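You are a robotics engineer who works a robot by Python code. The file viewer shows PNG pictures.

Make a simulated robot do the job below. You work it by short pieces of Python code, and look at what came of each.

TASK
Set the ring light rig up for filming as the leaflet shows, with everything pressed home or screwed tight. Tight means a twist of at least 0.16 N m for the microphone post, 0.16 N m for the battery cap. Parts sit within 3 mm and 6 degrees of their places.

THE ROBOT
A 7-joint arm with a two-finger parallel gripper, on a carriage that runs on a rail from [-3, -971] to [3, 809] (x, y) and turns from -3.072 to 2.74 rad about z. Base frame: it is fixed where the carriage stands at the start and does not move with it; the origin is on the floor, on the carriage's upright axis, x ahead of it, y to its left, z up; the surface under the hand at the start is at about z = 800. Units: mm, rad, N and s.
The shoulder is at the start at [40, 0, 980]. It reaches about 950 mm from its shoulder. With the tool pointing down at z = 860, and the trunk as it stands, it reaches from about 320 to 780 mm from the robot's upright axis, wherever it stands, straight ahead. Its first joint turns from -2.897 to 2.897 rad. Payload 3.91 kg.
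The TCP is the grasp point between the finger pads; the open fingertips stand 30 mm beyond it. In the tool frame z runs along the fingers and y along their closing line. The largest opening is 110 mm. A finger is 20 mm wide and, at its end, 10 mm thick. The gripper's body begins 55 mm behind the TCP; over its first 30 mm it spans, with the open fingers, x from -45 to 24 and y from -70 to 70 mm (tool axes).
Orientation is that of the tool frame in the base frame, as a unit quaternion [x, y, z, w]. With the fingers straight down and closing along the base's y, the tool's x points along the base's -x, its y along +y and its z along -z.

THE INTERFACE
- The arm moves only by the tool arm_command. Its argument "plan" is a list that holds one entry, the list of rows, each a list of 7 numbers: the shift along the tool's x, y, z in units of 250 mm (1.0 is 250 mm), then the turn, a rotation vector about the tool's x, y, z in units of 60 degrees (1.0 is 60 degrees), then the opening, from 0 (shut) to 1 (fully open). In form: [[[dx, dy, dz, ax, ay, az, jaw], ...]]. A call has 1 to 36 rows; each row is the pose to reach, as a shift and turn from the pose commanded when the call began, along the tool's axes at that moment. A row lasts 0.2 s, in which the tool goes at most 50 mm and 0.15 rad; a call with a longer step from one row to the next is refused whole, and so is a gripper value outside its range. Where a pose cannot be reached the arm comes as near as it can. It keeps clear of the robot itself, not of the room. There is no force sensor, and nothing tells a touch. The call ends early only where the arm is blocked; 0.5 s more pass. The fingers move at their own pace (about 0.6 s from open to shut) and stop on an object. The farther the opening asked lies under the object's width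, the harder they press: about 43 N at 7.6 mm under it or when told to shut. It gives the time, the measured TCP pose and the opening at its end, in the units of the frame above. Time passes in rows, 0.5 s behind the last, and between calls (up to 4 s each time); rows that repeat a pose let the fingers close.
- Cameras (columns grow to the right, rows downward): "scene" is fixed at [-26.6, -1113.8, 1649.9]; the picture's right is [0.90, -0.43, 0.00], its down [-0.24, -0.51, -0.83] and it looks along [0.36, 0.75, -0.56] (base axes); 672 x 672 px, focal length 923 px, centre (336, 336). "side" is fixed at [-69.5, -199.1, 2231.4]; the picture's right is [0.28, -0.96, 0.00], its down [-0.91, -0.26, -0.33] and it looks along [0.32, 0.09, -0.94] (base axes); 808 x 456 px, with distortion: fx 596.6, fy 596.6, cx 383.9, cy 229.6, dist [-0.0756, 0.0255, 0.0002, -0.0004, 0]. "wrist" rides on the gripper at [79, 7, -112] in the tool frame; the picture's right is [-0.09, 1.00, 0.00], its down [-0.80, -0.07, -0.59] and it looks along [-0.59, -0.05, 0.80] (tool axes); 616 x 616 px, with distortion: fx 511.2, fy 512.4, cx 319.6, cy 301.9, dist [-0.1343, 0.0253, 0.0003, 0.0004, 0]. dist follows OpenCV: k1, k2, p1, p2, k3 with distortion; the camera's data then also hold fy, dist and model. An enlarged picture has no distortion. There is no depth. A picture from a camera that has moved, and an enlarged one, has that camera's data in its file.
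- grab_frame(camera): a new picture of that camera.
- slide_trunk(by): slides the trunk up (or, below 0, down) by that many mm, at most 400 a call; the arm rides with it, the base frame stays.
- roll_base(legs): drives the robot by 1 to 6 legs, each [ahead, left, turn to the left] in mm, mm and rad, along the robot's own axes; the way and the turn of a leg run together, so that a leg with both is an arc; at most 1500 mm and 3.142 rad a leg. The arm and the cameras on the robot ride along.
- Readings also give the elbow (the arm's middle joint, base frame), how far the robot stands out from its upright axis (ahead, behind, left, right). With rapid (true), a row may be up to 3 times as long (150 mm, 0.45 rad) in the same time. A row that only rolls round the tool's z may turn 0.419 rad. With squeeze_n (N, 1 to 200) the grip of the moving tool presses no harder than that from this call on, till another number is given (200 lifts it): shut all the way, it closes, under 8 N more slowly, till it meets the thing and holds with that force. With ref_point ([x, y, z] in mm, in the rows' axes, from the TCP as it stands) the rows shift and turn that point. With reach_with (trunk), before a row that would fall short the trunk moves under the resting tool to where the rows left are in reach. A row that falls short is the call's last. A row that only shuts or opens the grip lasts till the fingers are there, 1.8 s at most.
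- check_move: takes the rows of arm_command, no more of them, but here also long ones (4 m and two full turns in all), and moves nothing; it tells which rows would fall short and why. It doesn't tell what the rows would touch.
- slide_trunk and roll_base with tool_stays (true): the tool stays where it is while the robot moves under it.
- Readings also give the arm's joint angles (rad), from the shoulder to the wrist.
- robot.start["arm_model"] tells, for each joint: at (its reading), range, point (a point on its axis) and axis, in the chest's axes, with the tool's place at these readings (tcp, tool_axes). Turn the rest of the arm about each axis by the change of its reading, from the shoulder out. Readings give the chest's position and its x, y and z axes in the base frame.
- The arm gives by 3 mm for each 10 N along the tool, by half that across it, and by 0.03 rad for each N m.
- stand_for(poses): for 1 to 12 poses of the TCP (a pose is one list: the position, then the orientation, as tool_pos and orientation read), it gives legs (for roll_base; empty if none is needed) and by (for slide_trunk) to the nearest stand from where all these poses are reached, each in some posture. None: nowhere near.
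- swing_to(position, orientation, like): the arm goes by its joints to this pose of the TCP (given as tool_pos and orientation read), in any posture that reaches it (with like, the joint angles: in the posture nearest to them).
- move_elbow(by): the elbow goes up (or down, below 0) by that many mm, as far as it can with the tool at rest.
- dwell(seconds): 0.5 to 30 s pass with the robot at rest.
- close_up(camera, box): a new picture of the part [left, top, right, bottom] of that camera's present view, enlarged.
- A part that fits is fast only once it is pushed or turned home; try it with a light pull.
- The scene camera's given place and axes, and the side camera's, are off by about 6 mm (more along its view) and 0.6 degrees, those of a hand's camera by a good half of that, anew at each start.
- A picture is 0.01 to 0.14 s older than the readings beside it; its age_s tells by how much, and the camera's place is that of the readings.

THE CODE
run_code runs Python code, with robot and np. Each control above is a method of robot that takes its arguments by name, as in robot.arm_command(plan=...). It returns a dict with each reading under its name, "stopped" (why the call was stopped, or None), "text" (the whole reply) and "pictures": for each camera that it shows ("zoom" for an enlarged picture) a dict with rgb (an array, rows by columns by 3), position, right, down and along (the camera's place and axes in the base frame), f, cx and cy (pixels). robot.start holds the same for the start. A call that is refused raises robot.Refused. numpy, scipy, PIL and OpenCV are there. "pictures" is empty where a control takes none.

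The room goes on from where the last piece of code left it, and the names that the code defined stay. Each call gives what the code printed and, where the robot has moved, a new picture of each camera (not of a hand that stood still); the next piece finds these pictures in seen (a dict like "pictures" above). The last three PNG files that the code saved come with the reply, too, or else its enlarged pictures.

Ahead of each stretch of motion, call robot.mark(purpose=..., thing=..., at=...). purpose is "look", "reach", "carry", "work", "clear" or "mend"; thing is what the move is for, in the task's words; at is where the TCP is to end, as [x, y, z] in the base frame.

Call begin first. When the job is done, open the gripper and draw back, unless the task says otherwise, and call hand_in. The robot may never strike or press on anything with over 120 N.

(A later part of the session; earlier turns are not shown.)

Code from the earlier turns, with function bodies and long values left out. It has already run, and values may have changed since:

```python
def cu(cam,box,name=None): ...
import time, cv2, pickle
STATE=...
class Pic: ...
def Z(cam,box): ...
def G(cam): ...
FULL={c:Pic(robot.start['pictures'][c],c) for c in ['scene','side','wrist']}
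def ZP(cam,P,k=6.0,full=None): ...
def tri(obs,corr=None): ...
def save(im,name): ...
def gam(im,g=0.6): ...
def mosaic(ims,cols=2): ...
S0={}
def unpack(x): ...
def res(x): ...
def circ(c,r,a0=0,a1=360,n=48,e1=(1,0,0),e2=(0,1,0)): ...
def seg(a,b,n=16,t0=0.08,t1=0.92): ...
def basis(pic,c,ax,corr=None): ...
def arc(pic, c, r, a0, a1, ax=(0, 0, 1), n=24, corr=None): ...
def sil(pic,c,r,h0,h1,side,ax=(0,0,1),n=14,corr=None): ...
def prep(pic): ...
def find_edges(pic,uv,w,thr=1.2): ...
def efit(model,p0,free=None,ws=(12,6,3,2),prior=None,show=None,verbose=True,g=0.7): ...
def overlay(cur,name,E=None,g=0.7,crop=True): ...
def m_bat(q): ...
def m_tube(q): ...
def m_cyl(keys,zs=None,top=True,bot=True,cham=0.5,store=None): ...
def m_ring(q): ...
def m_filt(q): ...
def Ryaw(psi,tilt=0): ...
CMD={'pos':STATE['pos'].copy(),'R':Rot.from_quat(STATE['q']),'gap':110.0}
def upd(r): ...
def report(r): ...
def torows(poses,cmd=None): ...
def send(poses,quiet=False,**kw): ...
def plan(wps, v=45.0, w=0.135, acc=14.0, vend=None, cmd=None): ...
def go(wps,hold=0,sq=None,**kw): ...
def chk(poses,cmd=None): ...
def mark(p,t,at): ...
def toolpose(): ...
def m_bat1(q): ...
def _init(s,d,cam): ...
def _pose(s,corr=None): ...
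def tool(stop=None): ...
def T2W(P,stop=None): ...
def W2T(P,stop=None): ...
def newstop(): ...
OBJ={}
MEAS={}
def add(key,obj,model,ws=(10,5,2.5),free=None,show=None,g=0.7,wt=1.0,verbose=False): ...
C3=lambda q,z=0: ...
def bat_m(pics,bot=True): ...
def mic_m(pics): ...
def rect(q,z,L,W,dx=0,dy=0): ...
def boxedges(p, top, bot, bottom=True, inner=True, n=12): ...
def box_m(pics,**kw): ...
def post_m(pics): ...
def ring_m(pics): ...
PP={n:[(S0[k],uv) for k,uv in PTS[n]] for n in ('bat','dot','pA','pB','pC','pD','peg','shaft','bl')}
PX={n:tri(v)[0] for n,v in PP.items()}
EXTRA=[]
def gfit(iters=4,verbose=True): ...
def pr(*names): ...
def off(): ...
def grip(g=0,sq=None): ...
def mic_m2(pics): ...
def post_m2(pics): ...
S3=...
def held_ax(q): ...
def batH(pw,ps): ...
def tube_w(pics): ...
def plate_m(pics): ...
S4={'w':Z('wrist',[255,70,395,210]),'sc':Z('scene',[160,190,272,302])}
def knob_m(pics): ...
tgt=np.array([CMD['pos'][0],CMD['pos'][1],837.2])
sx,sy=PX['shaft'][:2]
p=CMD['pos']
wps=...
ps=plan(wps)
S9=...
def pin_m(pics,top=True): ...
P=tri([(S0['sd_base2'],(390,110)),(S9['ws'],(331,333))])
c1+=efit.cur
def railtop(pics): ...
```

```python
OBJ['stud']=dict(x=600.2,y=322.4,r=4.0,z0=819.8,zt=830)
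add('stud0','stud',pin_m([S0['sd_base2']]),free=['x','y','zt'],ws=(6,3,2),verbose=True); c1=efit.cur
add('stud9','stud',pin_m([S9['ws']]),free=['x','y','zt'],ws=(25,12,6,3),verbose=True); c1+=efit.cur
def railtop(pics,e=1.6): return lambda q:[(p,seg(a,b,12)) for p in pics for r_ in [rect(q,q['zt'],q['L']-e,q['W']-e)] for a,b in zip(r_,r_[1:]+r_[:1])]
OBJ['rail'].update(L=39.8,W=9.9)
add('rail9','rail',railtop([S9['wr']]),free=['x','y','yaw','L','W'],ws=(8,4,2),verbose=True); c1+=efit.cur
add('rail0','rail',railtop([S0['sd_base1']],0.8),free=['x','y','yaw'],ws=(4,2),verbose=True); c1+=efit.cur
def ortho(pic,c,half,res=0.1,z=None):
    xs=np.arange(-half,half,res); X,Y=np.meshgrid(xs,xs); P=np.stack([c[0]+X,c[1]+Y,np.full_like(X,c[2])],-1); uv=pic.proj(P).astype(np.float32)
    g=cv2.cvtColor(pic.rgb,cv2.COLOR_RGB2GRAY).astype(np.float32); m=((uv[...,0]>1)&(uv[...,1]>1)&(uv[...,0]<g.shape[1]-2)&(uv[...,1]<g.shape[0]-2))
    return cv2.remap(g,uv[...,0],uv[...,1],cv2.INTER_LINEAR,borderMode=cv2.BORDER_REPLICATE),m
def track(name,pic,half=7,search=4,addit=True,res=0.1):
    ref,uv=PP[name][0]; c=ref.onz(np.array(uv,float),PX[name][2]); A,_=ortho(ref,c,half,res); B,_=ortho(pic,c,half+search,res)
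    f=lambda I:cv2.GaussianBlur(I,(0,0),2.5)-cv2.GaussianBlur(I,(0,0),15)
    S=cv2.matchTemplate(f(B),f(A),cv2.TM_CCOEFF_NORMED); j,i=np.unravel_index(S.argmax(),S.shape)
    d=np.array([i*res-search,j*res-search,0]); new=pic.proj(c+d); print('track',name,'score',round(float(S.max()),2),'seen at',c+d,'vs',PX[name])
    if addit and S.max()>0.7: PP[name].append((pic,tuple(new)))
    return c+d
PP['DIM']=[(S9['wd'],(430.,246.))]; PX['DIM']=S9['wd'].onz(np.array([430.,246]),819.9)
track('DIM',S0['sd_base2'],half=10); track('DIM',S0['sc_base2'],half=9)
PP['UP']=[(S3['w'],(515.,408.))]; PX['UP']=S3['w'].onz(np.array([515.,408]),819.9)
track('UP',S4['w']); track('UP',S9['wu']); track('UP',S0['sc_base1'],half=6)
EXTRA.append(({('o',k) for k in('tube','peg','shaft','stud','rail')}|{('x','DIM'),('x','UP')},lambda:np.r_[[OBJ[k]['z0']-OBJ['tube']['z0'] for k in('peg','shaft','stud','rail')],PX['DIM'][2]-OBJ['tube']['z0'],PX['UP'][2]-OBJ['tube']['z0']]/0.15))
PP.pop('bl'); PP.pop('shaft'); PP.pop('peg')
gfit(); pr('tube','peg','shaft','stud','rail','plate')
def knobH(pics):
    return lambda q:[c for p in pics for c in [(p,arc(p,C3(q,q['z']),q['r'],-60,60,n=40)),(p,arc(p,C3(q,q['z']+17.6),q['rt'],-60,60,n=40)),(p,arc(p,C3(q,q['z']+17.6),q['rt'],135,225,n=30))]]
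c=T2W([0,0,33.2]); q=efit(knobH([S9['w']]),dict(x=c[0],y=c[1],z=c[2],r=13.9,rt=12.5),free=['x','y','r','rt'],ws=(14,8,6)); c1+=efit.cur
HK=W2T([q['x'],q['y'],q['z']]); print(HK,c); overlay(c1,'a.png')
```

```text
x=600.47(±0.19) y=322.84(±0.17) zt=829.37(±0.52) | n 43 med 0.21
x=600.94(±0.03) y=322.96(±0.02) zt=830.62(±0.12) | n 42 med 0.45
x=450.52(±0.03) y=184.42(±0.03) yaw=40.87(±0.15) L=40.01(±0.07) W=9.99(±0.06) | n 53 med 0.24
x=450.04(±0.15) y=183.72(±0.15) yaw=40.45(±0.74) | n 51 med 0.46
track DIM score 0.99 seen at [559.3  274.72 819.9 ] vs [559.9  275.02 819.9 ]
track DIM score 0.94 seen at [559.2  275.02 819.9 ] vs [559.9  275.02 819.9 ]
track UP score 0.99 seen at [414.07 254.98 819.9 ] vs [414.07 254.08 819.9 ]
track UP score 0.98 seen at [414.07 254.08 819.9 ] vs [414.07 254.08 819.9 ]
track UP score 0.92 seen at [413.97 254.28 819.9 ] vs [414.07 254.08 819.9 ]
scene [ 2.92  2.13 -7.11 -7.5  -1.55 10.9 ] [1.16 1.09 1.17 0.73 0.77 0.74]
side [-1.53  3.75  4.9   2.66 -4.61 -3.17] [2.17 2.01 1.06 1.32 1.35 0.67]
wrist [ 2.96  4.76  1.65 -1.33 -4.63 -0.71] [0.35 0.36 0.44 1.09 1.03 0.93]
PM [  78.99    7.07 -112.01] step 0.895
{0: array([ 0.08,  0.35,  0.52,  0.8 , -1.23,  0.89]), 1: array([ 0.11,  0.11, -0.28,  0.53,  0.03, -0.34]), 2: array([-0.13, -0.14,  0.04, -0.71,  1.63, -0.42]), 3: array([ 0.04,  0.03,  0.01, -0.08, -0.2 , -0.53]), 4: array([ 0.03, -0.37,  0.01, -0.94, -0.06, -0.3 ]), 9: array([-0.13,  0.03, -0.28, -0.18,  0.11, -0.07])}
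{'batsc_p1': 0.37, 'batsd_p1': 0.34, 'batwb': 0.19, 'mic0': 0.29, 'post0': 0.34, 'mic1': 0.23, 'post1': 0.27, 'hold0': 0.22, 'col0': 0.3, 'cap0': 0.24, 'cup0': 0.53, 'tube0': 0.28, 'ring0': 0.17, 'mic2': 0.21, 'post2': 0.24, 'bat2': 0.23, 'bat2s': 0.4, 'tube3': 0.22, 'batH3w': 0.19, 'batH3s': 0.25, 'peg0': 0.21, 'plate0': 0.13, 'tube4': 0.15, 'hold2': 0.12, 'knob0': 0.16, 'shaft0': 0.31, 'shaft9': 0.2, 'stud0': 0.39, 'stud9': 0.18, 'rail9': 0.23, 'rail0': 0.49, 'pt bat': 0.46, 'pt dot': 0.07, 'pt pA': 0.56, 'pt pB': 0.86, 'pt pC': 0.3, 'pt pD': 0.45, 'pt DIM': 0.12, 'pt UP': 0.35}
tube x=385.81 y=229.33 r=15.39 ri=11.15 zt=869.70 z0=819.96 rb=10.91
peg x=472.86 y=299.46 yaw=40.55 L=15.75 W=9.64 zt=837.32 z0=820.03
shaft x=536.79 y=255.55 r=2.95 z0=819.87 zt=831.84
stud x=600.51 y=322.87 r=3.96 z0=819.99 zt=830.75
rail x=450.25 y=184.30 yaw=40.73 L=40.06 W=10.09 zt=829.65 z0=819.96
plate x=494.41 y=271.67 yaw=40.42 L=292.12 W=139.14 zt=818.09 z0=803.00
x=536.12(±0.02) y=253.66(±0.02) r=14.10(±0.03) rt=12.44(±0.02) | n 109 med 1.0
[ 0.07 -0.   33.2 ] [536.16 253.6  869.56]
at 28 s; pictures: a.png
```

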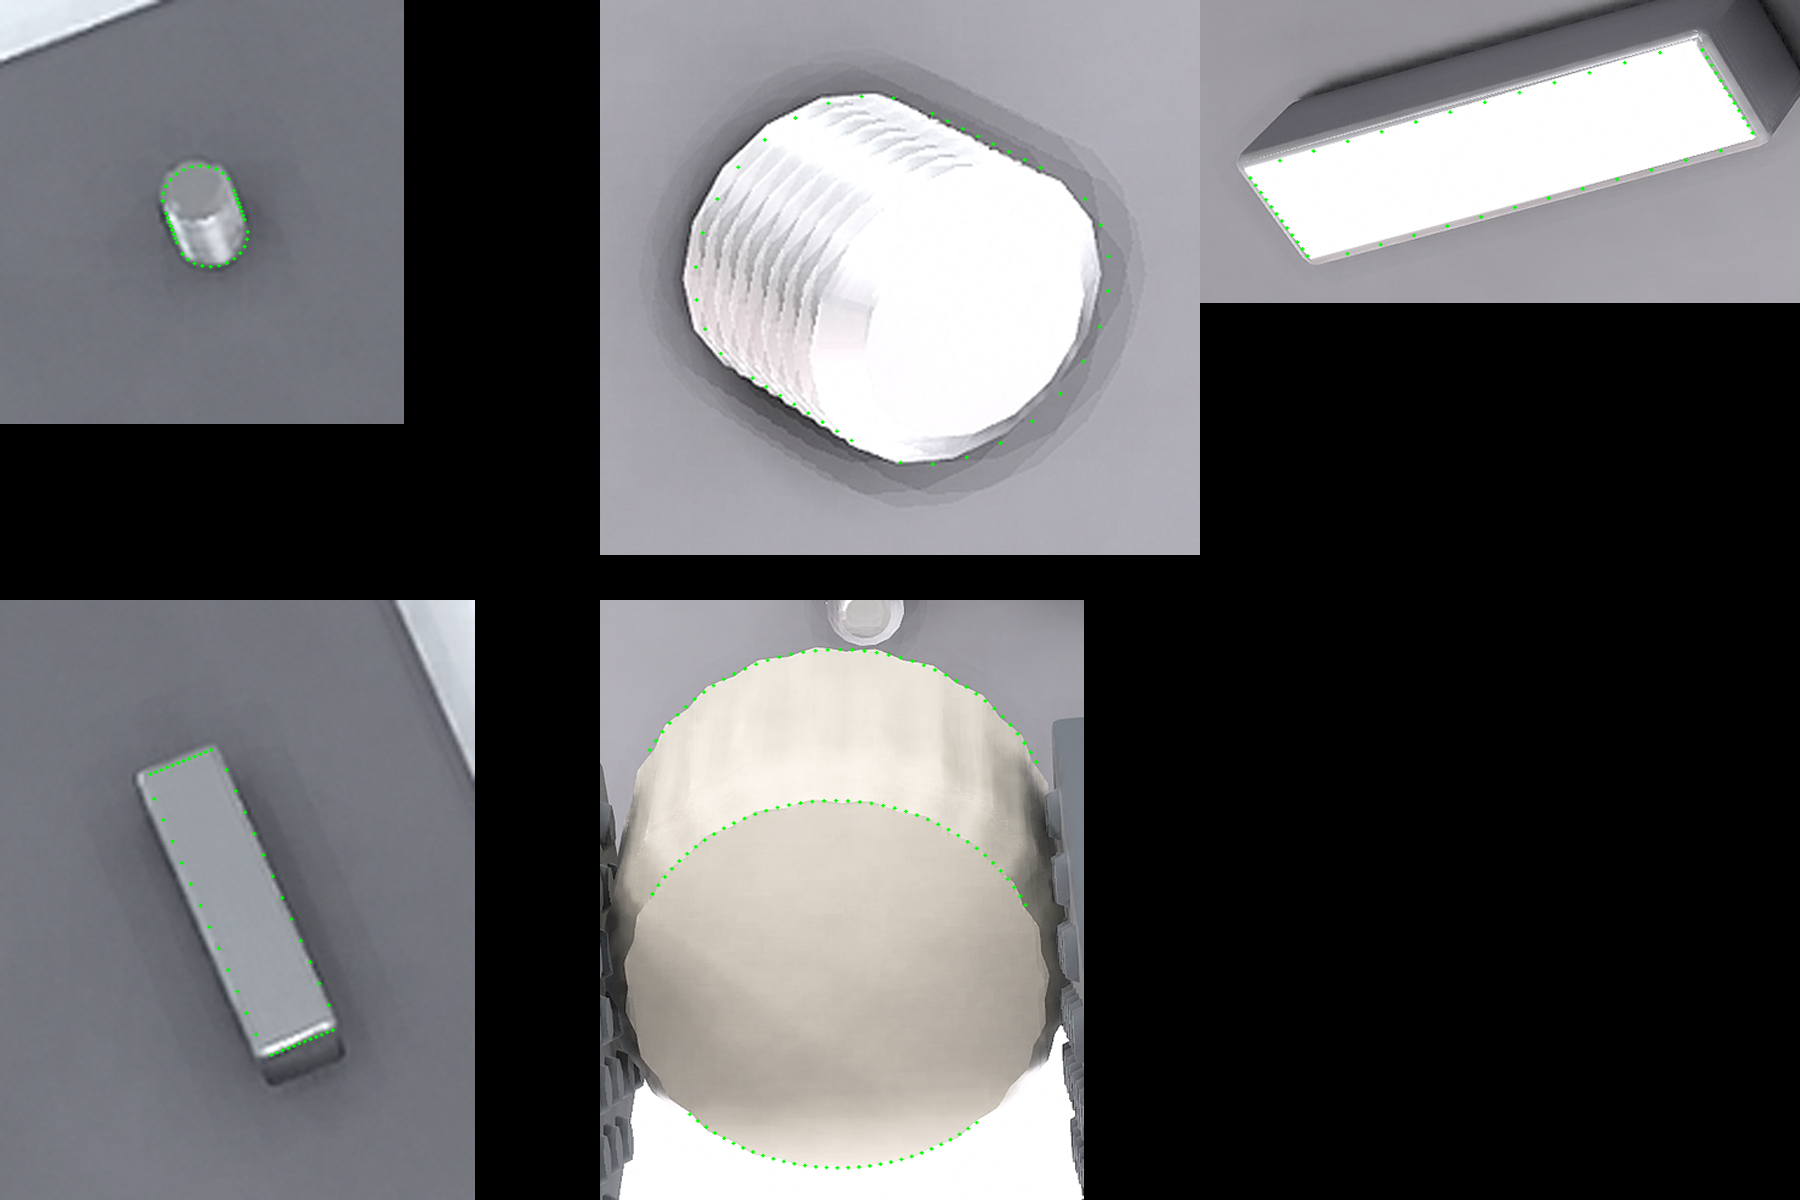

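```python
EXTRA.append(({('o','plate')},lambda:np.array([(OBJ['plate']['L']-287)/0.5,(OBJ['plate']['z0']-803)/0.5])))
OBJ['plate'].update(L=287,x=496.35,y=273.3)
def local(names=('DIM',),k=4.5):
    # where the landmarks appear now, minus where they are: the error of this stop's camera pose
    ds=[]
    for n in names:
        p=ZP('wrist',PX[n],k,FULL['wrist']); ds.append(track(n,p,half=9 if n=='DIM' else 7)-PX[n])
    return np.mean(ds,0)
sh=OBJ['shaft']; cur=T2W(HK)
go([(CMD['pos']+[sh['x']-cur[0],sh['y']-cur[1],834.3-cur[2]],)],v=15); newstop()
e=local(); cur=T2W(HK)-e; print('knob',cur,'to go',sh['x']-cur[0],sh['y']-cur[1])
S10={'sc':ZP('scene',[sh['x'],sh['y'],840])}; save(S10['sc'],'a.png')
```

```text
4 rows
t 29.5 pos [538.2 256.1 867.7] err [ 1.34 -0.68 -0.04] rot mrad [ 2.46 -3.73 -0.03] gap 26.3 j [-0.297, 0.637, 0.253, 1.613, -0.192, 0.911, 1.667] stopped None
stop 10 tool(cam) [537.43 255.92 868.4 ] -cmd [ 0.57 -0.86  0.65] read-cam [ 0.77  0.18 -0.7 ] rot-cmd mrad [ 2.51 -5.44 -0.68]
track DIM score 0.96 seen at [560.   275.43 819.97] vs [559.59 275.04 819.97]
knob [537.16 255.67 835.2 ] to go -0.37027928397776577 -0.11694941026411243
at 30 s; pictures: scene, wrist, side, a.png
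```

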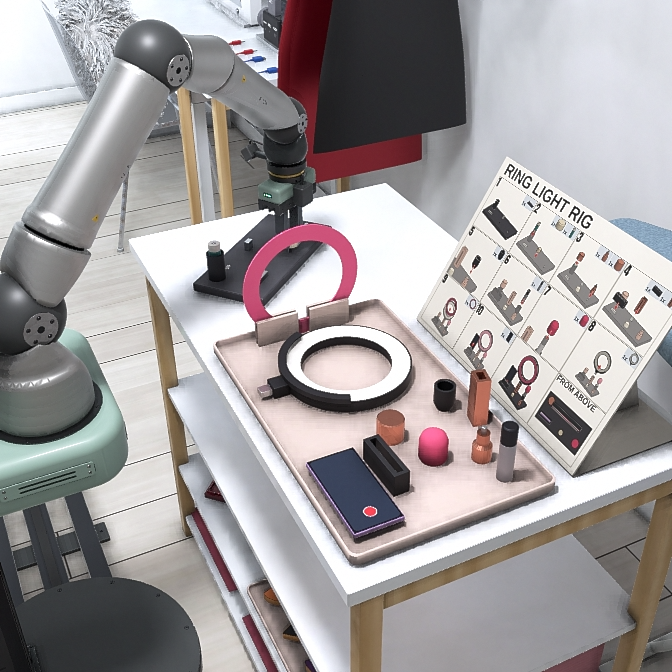

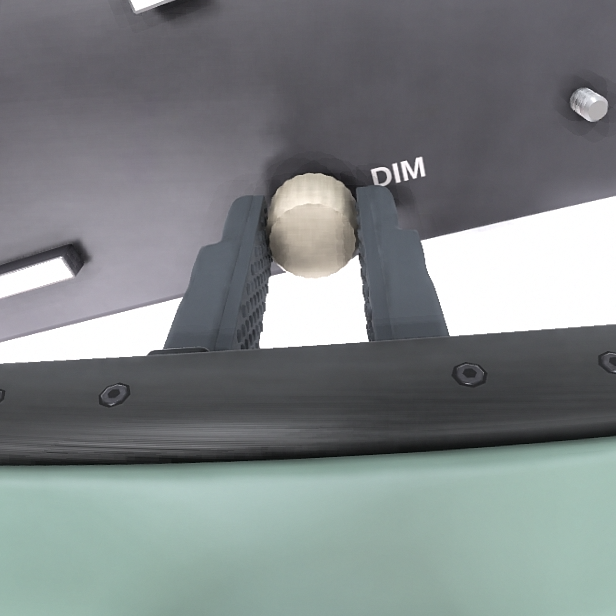

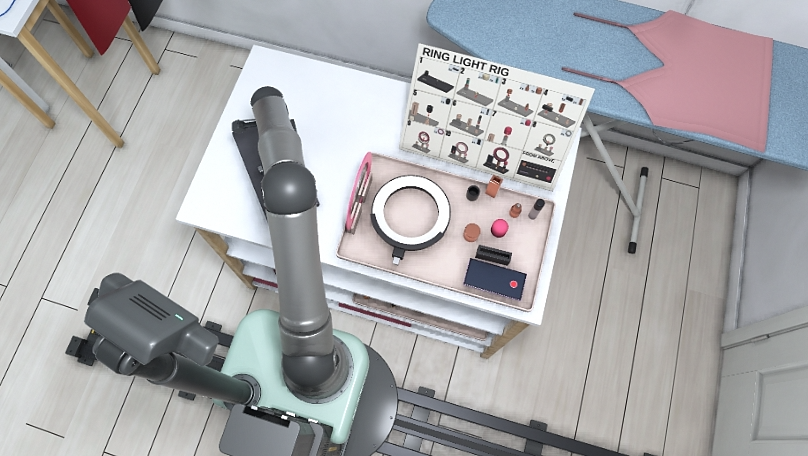

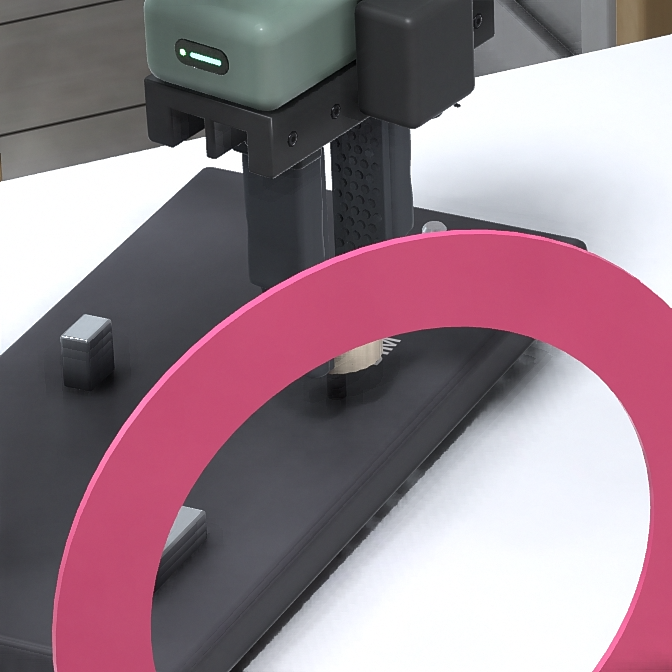

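```python
def press(dxy,dz,v=5,hold=1):
    p=CMD['pos']+[dxy[0],dxy[1],0]; ps=[(p+[0,0,-1.5],CMD['R'],CMD['gap'])]
    ps+=plan([(p+[0,0,-dz],)],v=v,acc=3,cmd=dict(CMD,pos=p+[0,0,-1.5])); ps+=[ps[-1]]*hold
    return send(ps)
mark('work','dimmer knob',(sh['x'],sh['y'],853))
press((-0.37,-0.1),15.2+7,v=4); newstop(); print(T2W(HK))
S11={'w':Z('wrist',[240,135,390,285]),'sc':ZP('scene',[sh['x'],sh['y'],840])}; save(mosaic([S11['w'],S11['sc']]),'a.png')
c=T2W(HK); q=efit(knobH([S11['w']]),dict(x=c[0],y=c[1],z=c[2],r=14.1,rt=12.44),free=['x','y','z'],ws=(14,8,6))
```

```text
t 31.4 pos [536.7 255.  853.8] err [ 0.21 -1.68  8.26] rot mrad [ 1.46 -5.47 -2.76] gap 26.3 j [-0.304, 0.658, 0.244, 1.621, -0.195, 0.881, 1.672] stopped None
stop 11 tool(cam) [537.31 255.33 852.12] -cmd [ 0.82 -1.35  6.57] read-cam [-0.61 -0.33  1.68] rot-cmd mrad [ 2.42 -5.78 -0.15]
[537.47 255.46 818.92]
x=537.27(±0.04) y=255.85(±0.06) z=820.00(±0.13) | n 91 med 1.0
at 31 s; pictures: scene, wrist, side, a.png
```

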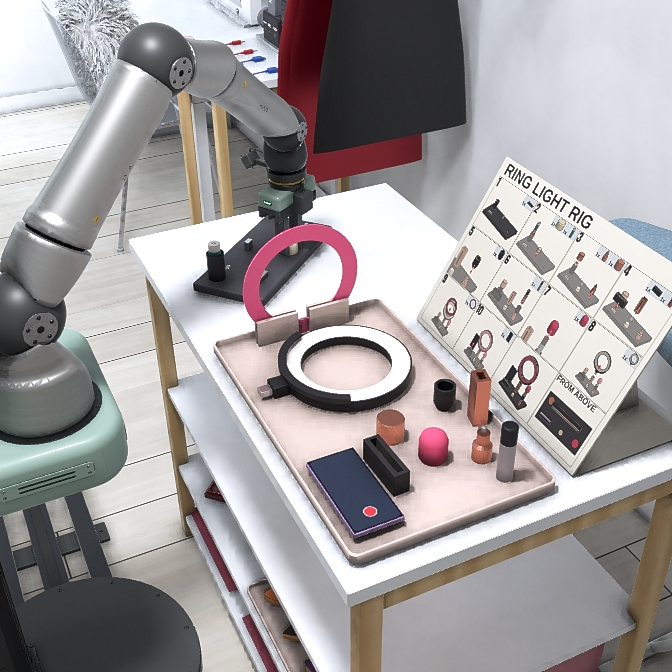

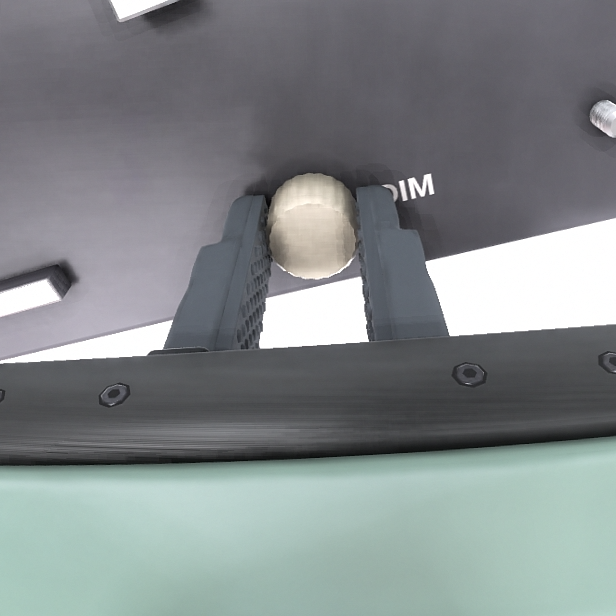

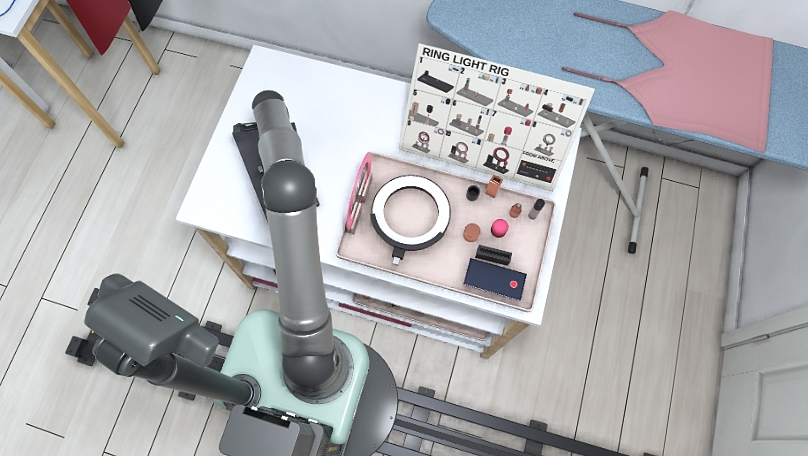

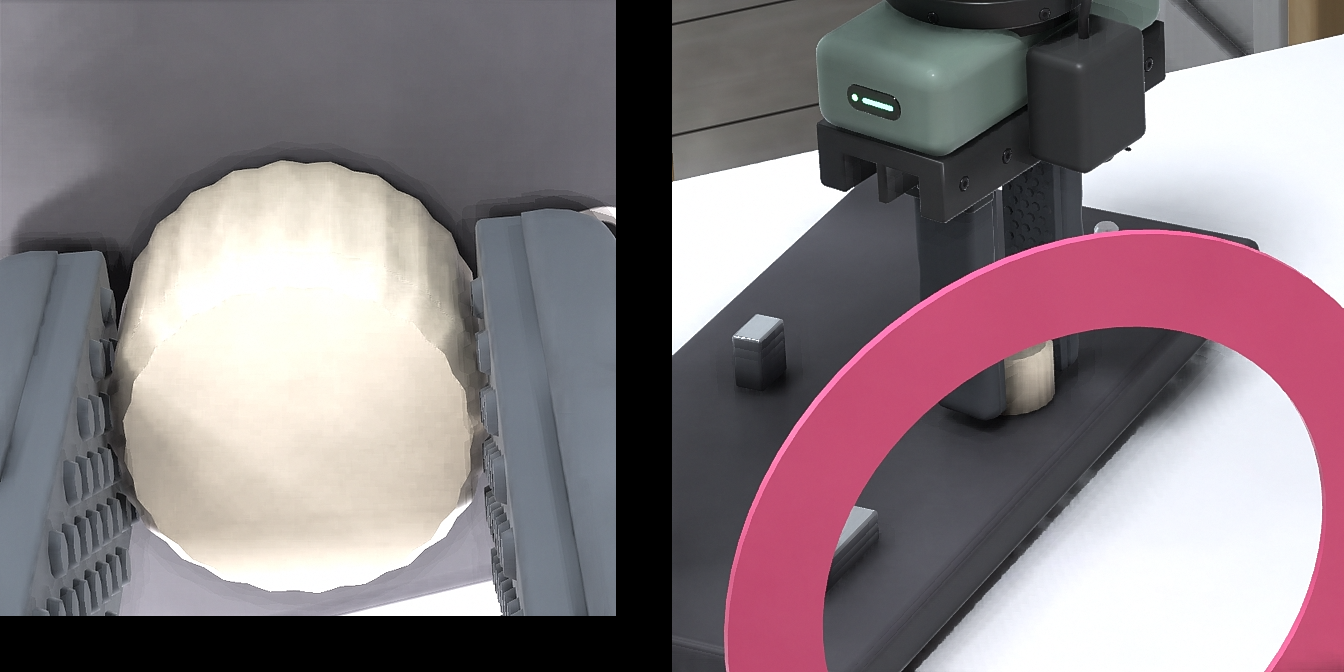

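```python
def pull(back,up=3.5,sq=2.5):
    p=CMD['pos'].copy(); R=CMD['R']
    send([(p+[0,0,back*0.55],R,0),(p+[0,0,back-0.7],R,0)],quiet=True)
    return send([(p+[0,0,back-0.3],R,0),(p+[0,0,back+up*0.45],R,0),(p+[0,0,back+up],R,0)],squeeze_n=sq)
pull(6.8); newstop()
S12={'w':Z('wrist',[240,135,390,285]),'sc':ZP('scene',[sh['x'],sh['y'],840])}; save(mosaic([S12['w'],S12['sc']]),'a.png')
def crop(p,P,h=60,k=4,g=0.7):
    u,v=np.round(p.proj(P)).astype(int); im=np.pad(gam(p.rgb,g),((h,h),(h,h),(0,0)))[v:v+2*h,u:u+2*h]; return cv2.resize(im,None,fx=k,fy=k,interpolation=cv2.INTER_CUBIC)
save(mosaic([crop(S11['sc'],[sh['x'],sh['y'],828]),crop(S12['sc'],[sh['x'],sh['y'],828])]),'b.png')
```

```text
t 33.0 pos [536.8 255.  853.8] err [ 0.31 -1.68 -2.04] rot mrad [ 1.73 -1.   -4.49] gap 27.5 j [-0.302, 0.656, 0.244, 1.621, -0.19, 0.885, 1.669] stopped None
stop 12 tool(cam) [536.69 255.95 853.95] -cmd [ 0.19 -0.73 -1.89] read-cam [ 0.11 -0.95 -0.15] rot-cmd mrad [ 2.12 -0.18 -1.48]
at 33 s; pictures: scene, wrist, side, a.png, b.png
```

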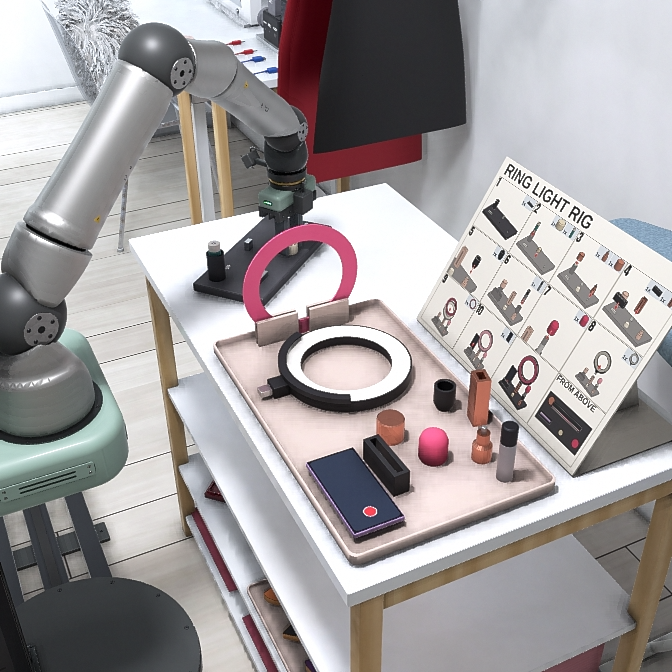

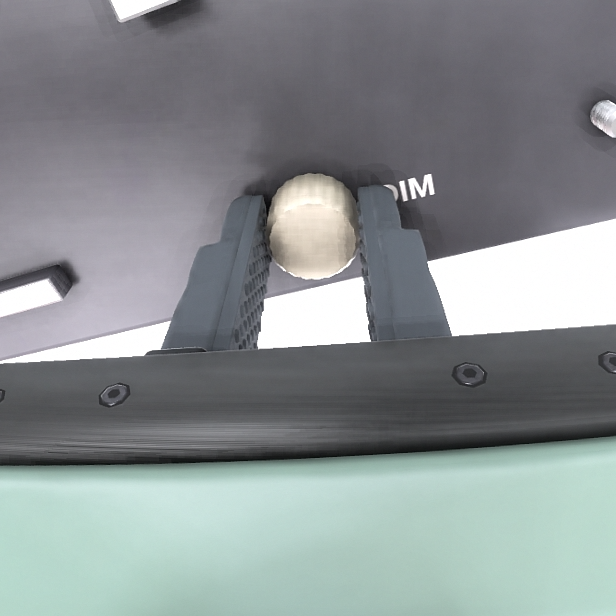

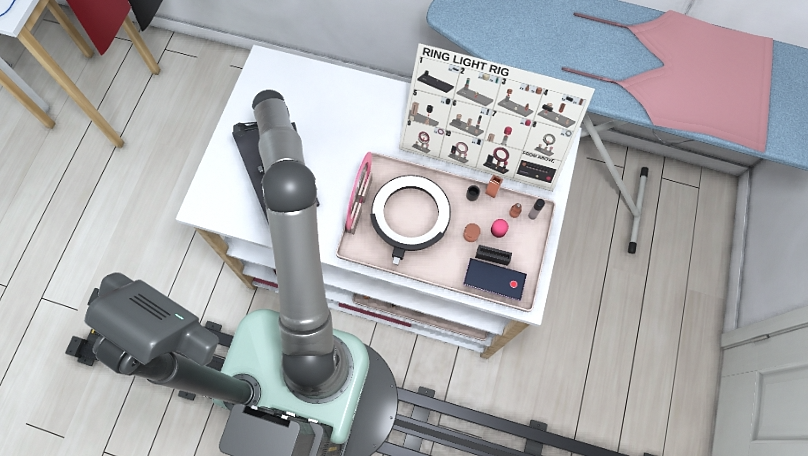

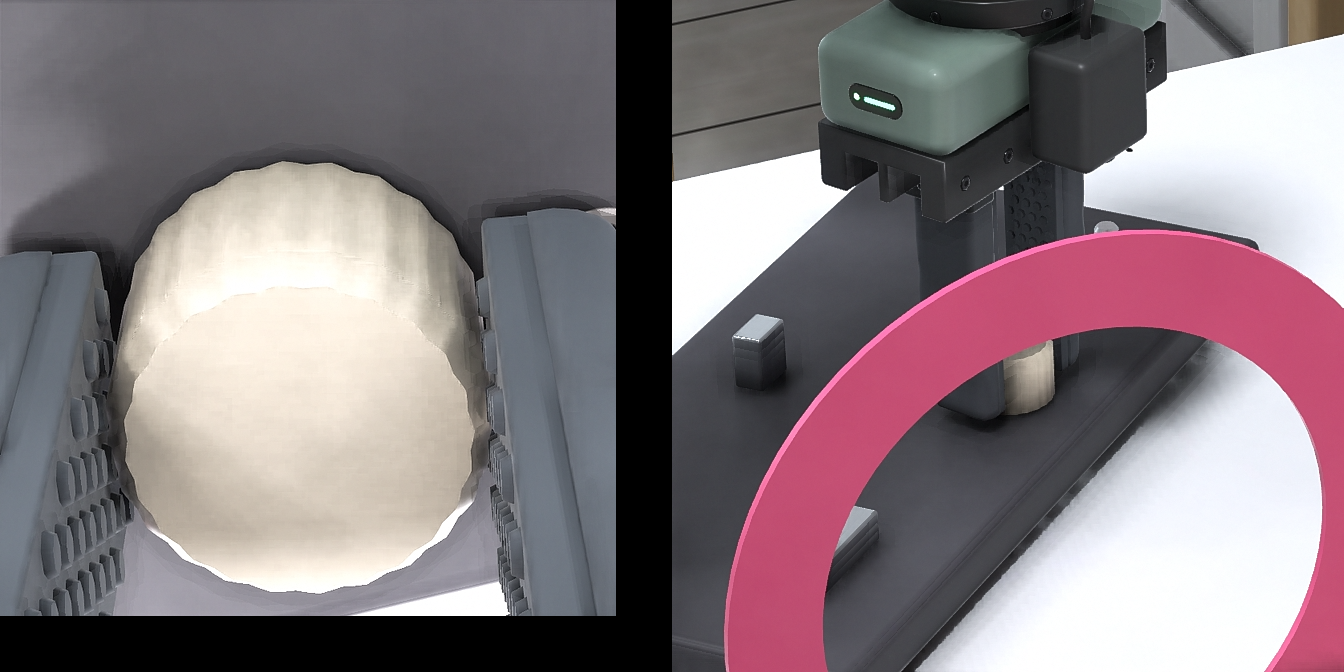

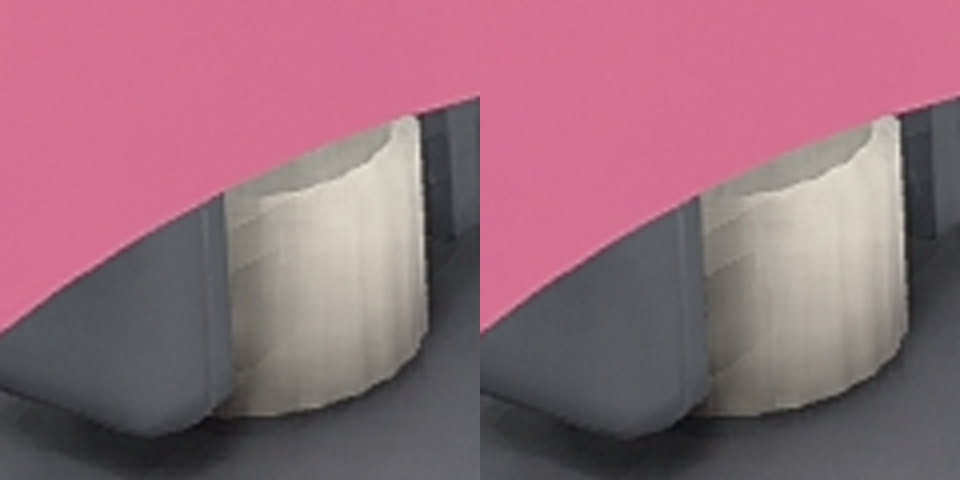

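```python
def release(g,thing,dz=0):
    p=CMD['pos']+[0,0,dz]; mark('clear',thing,p+[0,0,60]); return send([(p,CMD['R'],g)],quiet=True,squeeze_n=200)
release(42,'dimmer knob',-2)
po=OBJ['post']; p=CMD['pos'].copy()
wps=[((p[0],p[1],980),None,None,50),((525,130,1075),Ryaw(-30),None,70),((530,-130,1075),Ryaw(40),None,120),((po['x'],po['y'],1000),Ryaw(90),39,60),((po['x'],po['y'],905),)]
ps=plan(wps,w=0.145); chk(ps); print(len(ps),min(q[0][2] for q in ps if -40<q[0][1]<100)-30)
mark('reach','microphone post',(po['x'],po['y'],840))
r=send(ps); newstop(); print(r['text'])
```

```text
every row is in reach
26 1042.9521946617888
t 39.2 pos [ 554.5 -359.   905.6] err [ 1.94 -1.5   0.6 ] rot mrad [-2.83  2.83  0.  ] gap 39.5 j [0.841, 0.778, 0.403, 1.278, -0.312, 1.147, -1.986] stopped None
stop 13 tool(cam) [ 552.31 -359.27  904.75] -cmd [-0.24 -1.77 -0.25] read-cam [2.19 0.27 0.85] rot-cmd mrad [-4.15  2.17  1.44]
t: 39.2
tool_pos: [554.5, -359.0, 905.6]
orientation: [-0.707, 0.707, 0.0, -0.002]
finger_gap: 39.5
joint angles: [0.841, 0.778, 0.403, 1.278, -0.312, 1.147, -1.986]
elbow: [244.6, -210.3, 1227.2]
joints allow a turn about the tool's z of: [5.585, -1.222]
trunk travel left (down, up): [-425.0, 165.0]
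robot x, y, heading: [-2.1, -0.8, -0.001]
stands out: [610.0, 209.0, 1019.0, 1182.0]
chest position: [-0.7, -0.5, 980.4]
chest axes: [[1.0, 0.0, 0.0001], [0.0, 1.0, 0.0], [-0.0001, 0.0, 1.0]]
at 39 s; pictures: scene, wrist, side
```

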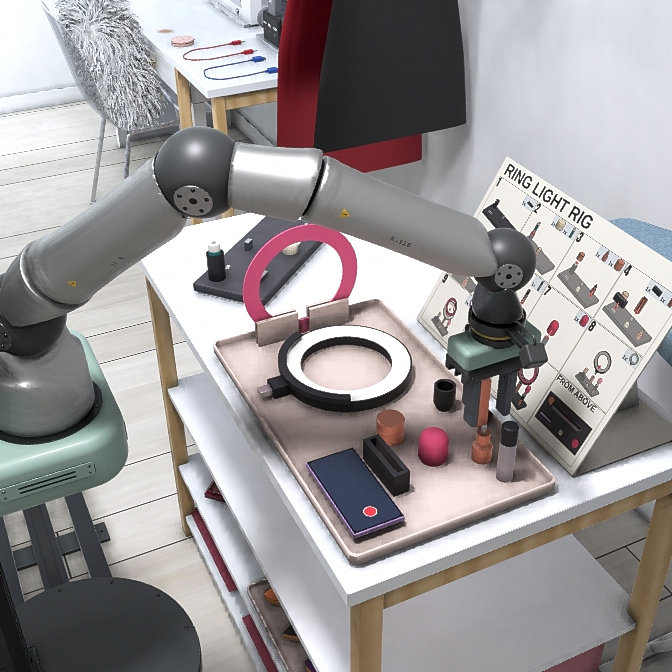

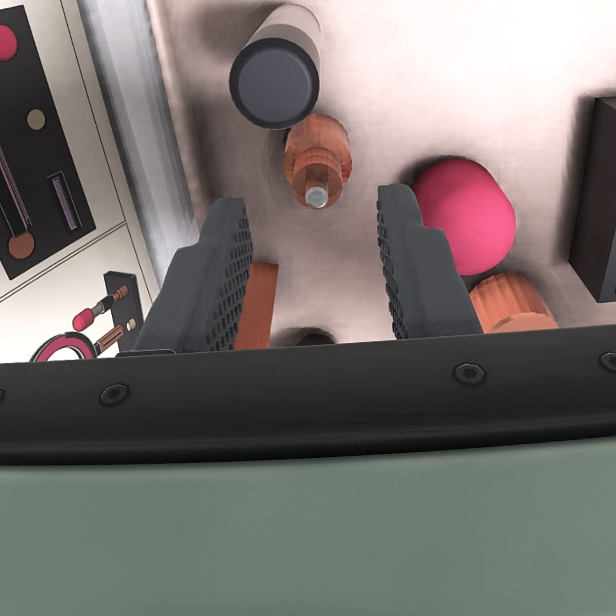

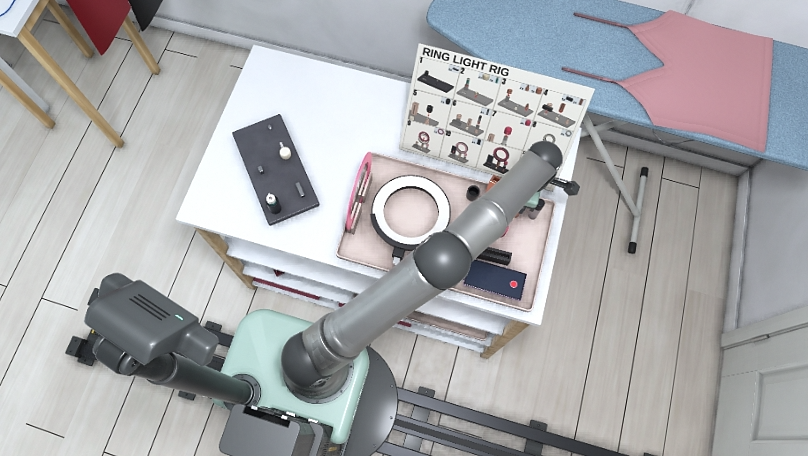

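```python
S13={'w':Z('wrist',[260,100,380,220]),'wm':Z('wrist',[205,0,345,140]),'wf':Z('wrist',[395,140,535,280]),'sc':Z('scene',[440,360,552,472]),'wl':Z('wrist',[0,0,280,280]),'wl2':Z('wrist',[10,240,150,380])}
add('post13','post',post_m([S13['w']]),free=['x','y','z2'],ws=(15,8,4,2.5),verbose=True); c1=efit.cur
add('mic13','mic',lambda q:[c for p in [S13['wm']] for c in [(p,sil(p,C3(q),q['r'],812,885,s,n=20)) for s in (-1,1)]+[(p,arc(p,C3(q,q['z0']),q['r']-0.4,-60,60)),(p,arc(p,C3(q,q['zt']),q['r']-1.5,140,220,n=12))]],free=['x','y','zt'],ws=(15,8,4,2.5),verbose=True); c1+=efit.cur
overlay(c1,'a.png'); gfit(); pr('post','mic'); print(W2T(C3(OBJ['post'],815)),off())
save(mosaic([S13['wl'],S13['wl2']]),'b.png'); save(mosaic([S13['wf'],S13['sc']]),'c.png')
```

```text
x=551.32(±0.03) y=-358.77(±0.05) z2=848.22(±0.17) | n 63 med 0.79
x=557.07(±0.02) y=-404.84(±0.02) zt=895.76(±0.22) | n 74 med 0.32
scene [ 2.27  2.21 -7.43 -7.55 -1.05 10.54] [1.08 1.07 1.13 0.72 0.74 0.72]
side [-0.96  4.28  4.55  2.9  -4.78 -3.08] [2.14 1.98 1.03 1.3  1.34 0.64]
wrist [ 2.7   4.52  1.61 -3.02 -4.82 -0.97] [0.29 0.32 0.41 0.96 0.95 0.9 ]
PM [  78.99    7.32 -112.  ] step 0.062
{2: array([-0.27, -0.25,  0.3 , -0.5 ,  2.18, -0.49]), 3: array([ 0.01,  0.08, -0.05,  0.1 ,  0.42, -0.42]), 4: array([-0.04, -0.32, -0.01, -0.74,  0.38, -0.23]), 9: array([ 0.04,  0.04, -0.26, -0.04, -0.35, -0.1 ]), 10: array([-0.1 , -0.24,  0.04, -0.45,  0.15, -0.19]), 13: array([ 0.46,  0.29, -0.63,  3.14, -1.86,  0.14])}
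{'batsc_p1': 0.39, 'batsd_p1': 0.34, 'batwb': 0.2, 'mic0': 0.31, 'post0': 0.35, 'mic1': 0.24, 'post1': 0.28, 'hold0': 0.22, 'col0': 0.3, 'cap0': 0.24, 'cup0': 0.52, 'tube0': 0.28, 'ring0': 0.17, 'mic2': 0.23, 'post2': 0.25, 'bat2': 0.24, 'bat2s': 0.39, 'tube3': 0.22, 'batH3w': 0.21, 'batH3s': 0.25, 'peg0': 0.2, 'plate0': 0.14, 'tube4': 0.15, 'hold2': 0.12, 'knob0': 0.16, 'shaft0': 0.31, 'shaft9': 0.2, 'stud0': 0.38, 'stud9': 0.18, 'rail9': 0.22, 'rail0': 0.49, 'post13': 0.35, 'mic13': 0.41, 'pt bat': 0.45, 'pt dot': 0.07, 'pt pA': 0.56, 'pt pB': 0.84, 'pt pC': 0.31, 'pt pD': 0.46, 'pt DIM': 0.16, 'pt UP': 0.32}
post x=552.39 y=-357.90 r=13.54 z0=803.55 z2=848.39 r2=9.02
mic x=558.29 y=-403.76 r=10.96 zt=893.04 zb=865.70 z0=803.14
[-0.82  0.8  89.39] [ 0.66 -1.13 -0.61]
at 39 s; pictures: a.png, b.png, c.png
```

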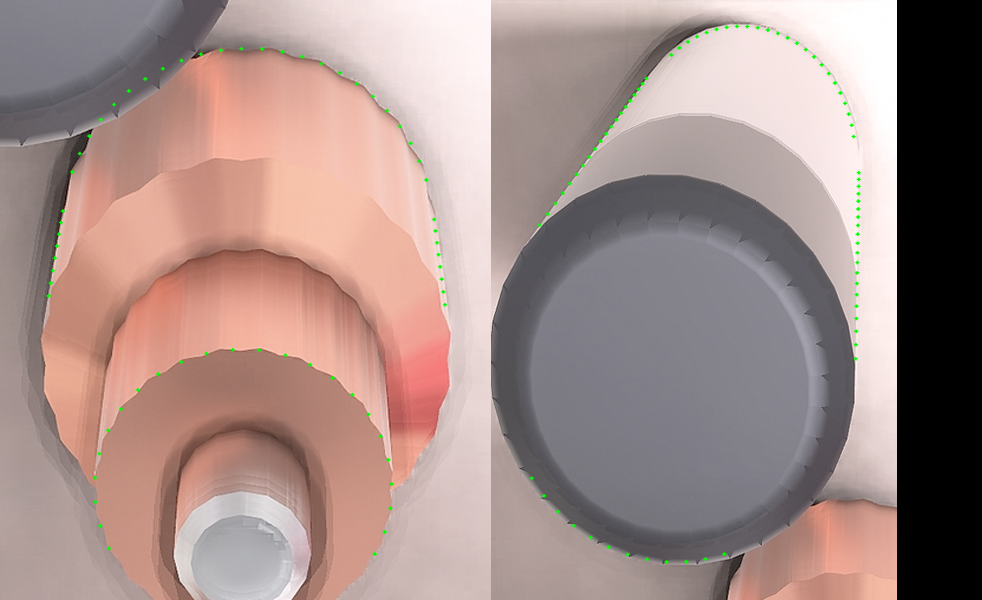

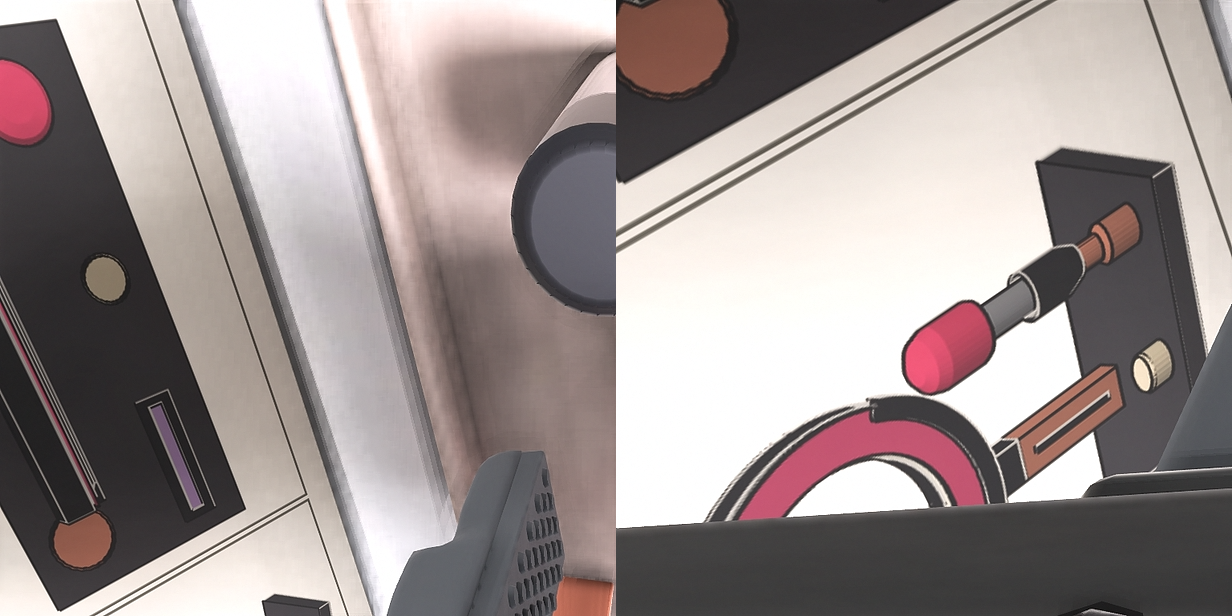

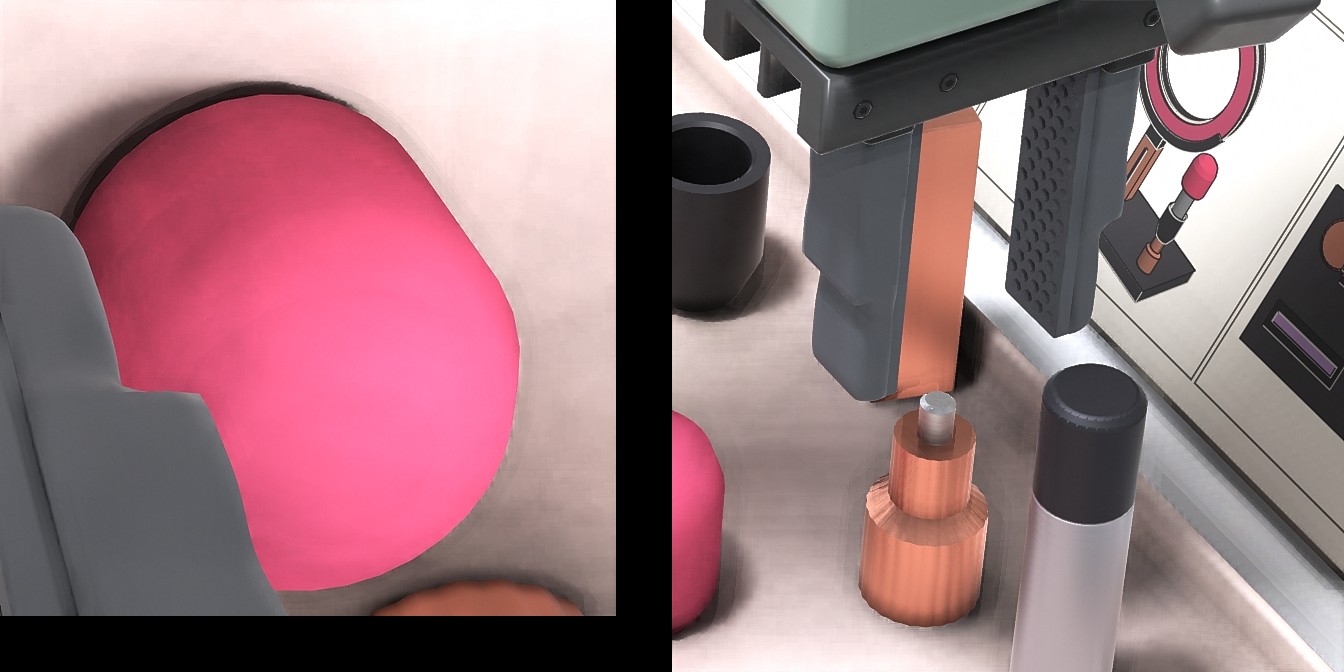

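```python
o=off(); tgt=np.array([OBJ['post']['x'],OBJ['post']['y'],839.5])-o
ps=plan([(tgt+[0,0,35],None,37,10),(tgt,None,36)],v=20); ps+=[(tgt,CMD['R'],0)]
send(ps)
assert 23<STATE['gap']<28
newstop(); S14={'w':Z('wrist',[240,160,390,310]),'sc':Z('scene',[440,380,552,492])}; save(mosaic([S14['w'],S14['sc']]),'a.png')
print(W2T(C3(OBJ['post'],OBJ['post']['z0'])))
st=OBJ['stud']; p=CMD['pos']
wps=[((p[0],p[1],965),None,None,50),((550,-150,1082),Ryaw(115),None,120),((580,150,1082),Ryaw(165),None,70),((st['x'],st['y'],1000),Ryaw(188),None,45),((st['x'],st['y'],908),)]
ps=plan(wps); chk(ps); print(len(ps),min(q[0][2] for q in ps if -40<q[0][1]<100)-36)
```

```text
t 41.0 pos [ 553.9 -356.2  839.3] err [ 2.17  0.57 -0.81] rot mrad [ 2.83 -0.    0.  ] gap 26.1 j [0.836, 0.85, 0.38, 1.337, -0.333, 1.018, -1.969] stopped None
stop 14 tool(cam) [ 552.87 -357.11  840.24] -cmd [ 1.14 -0.34  0.12] read-cam [ 1.03  0.91 -0.94] rot-cmd mrad [1.72 0.35 1.4 ]
[ 0.85  0.47 36.68]
every row is in reach
25 1045.952899246648
at 41 s; pictures: scene, wrist, side, a.png
```

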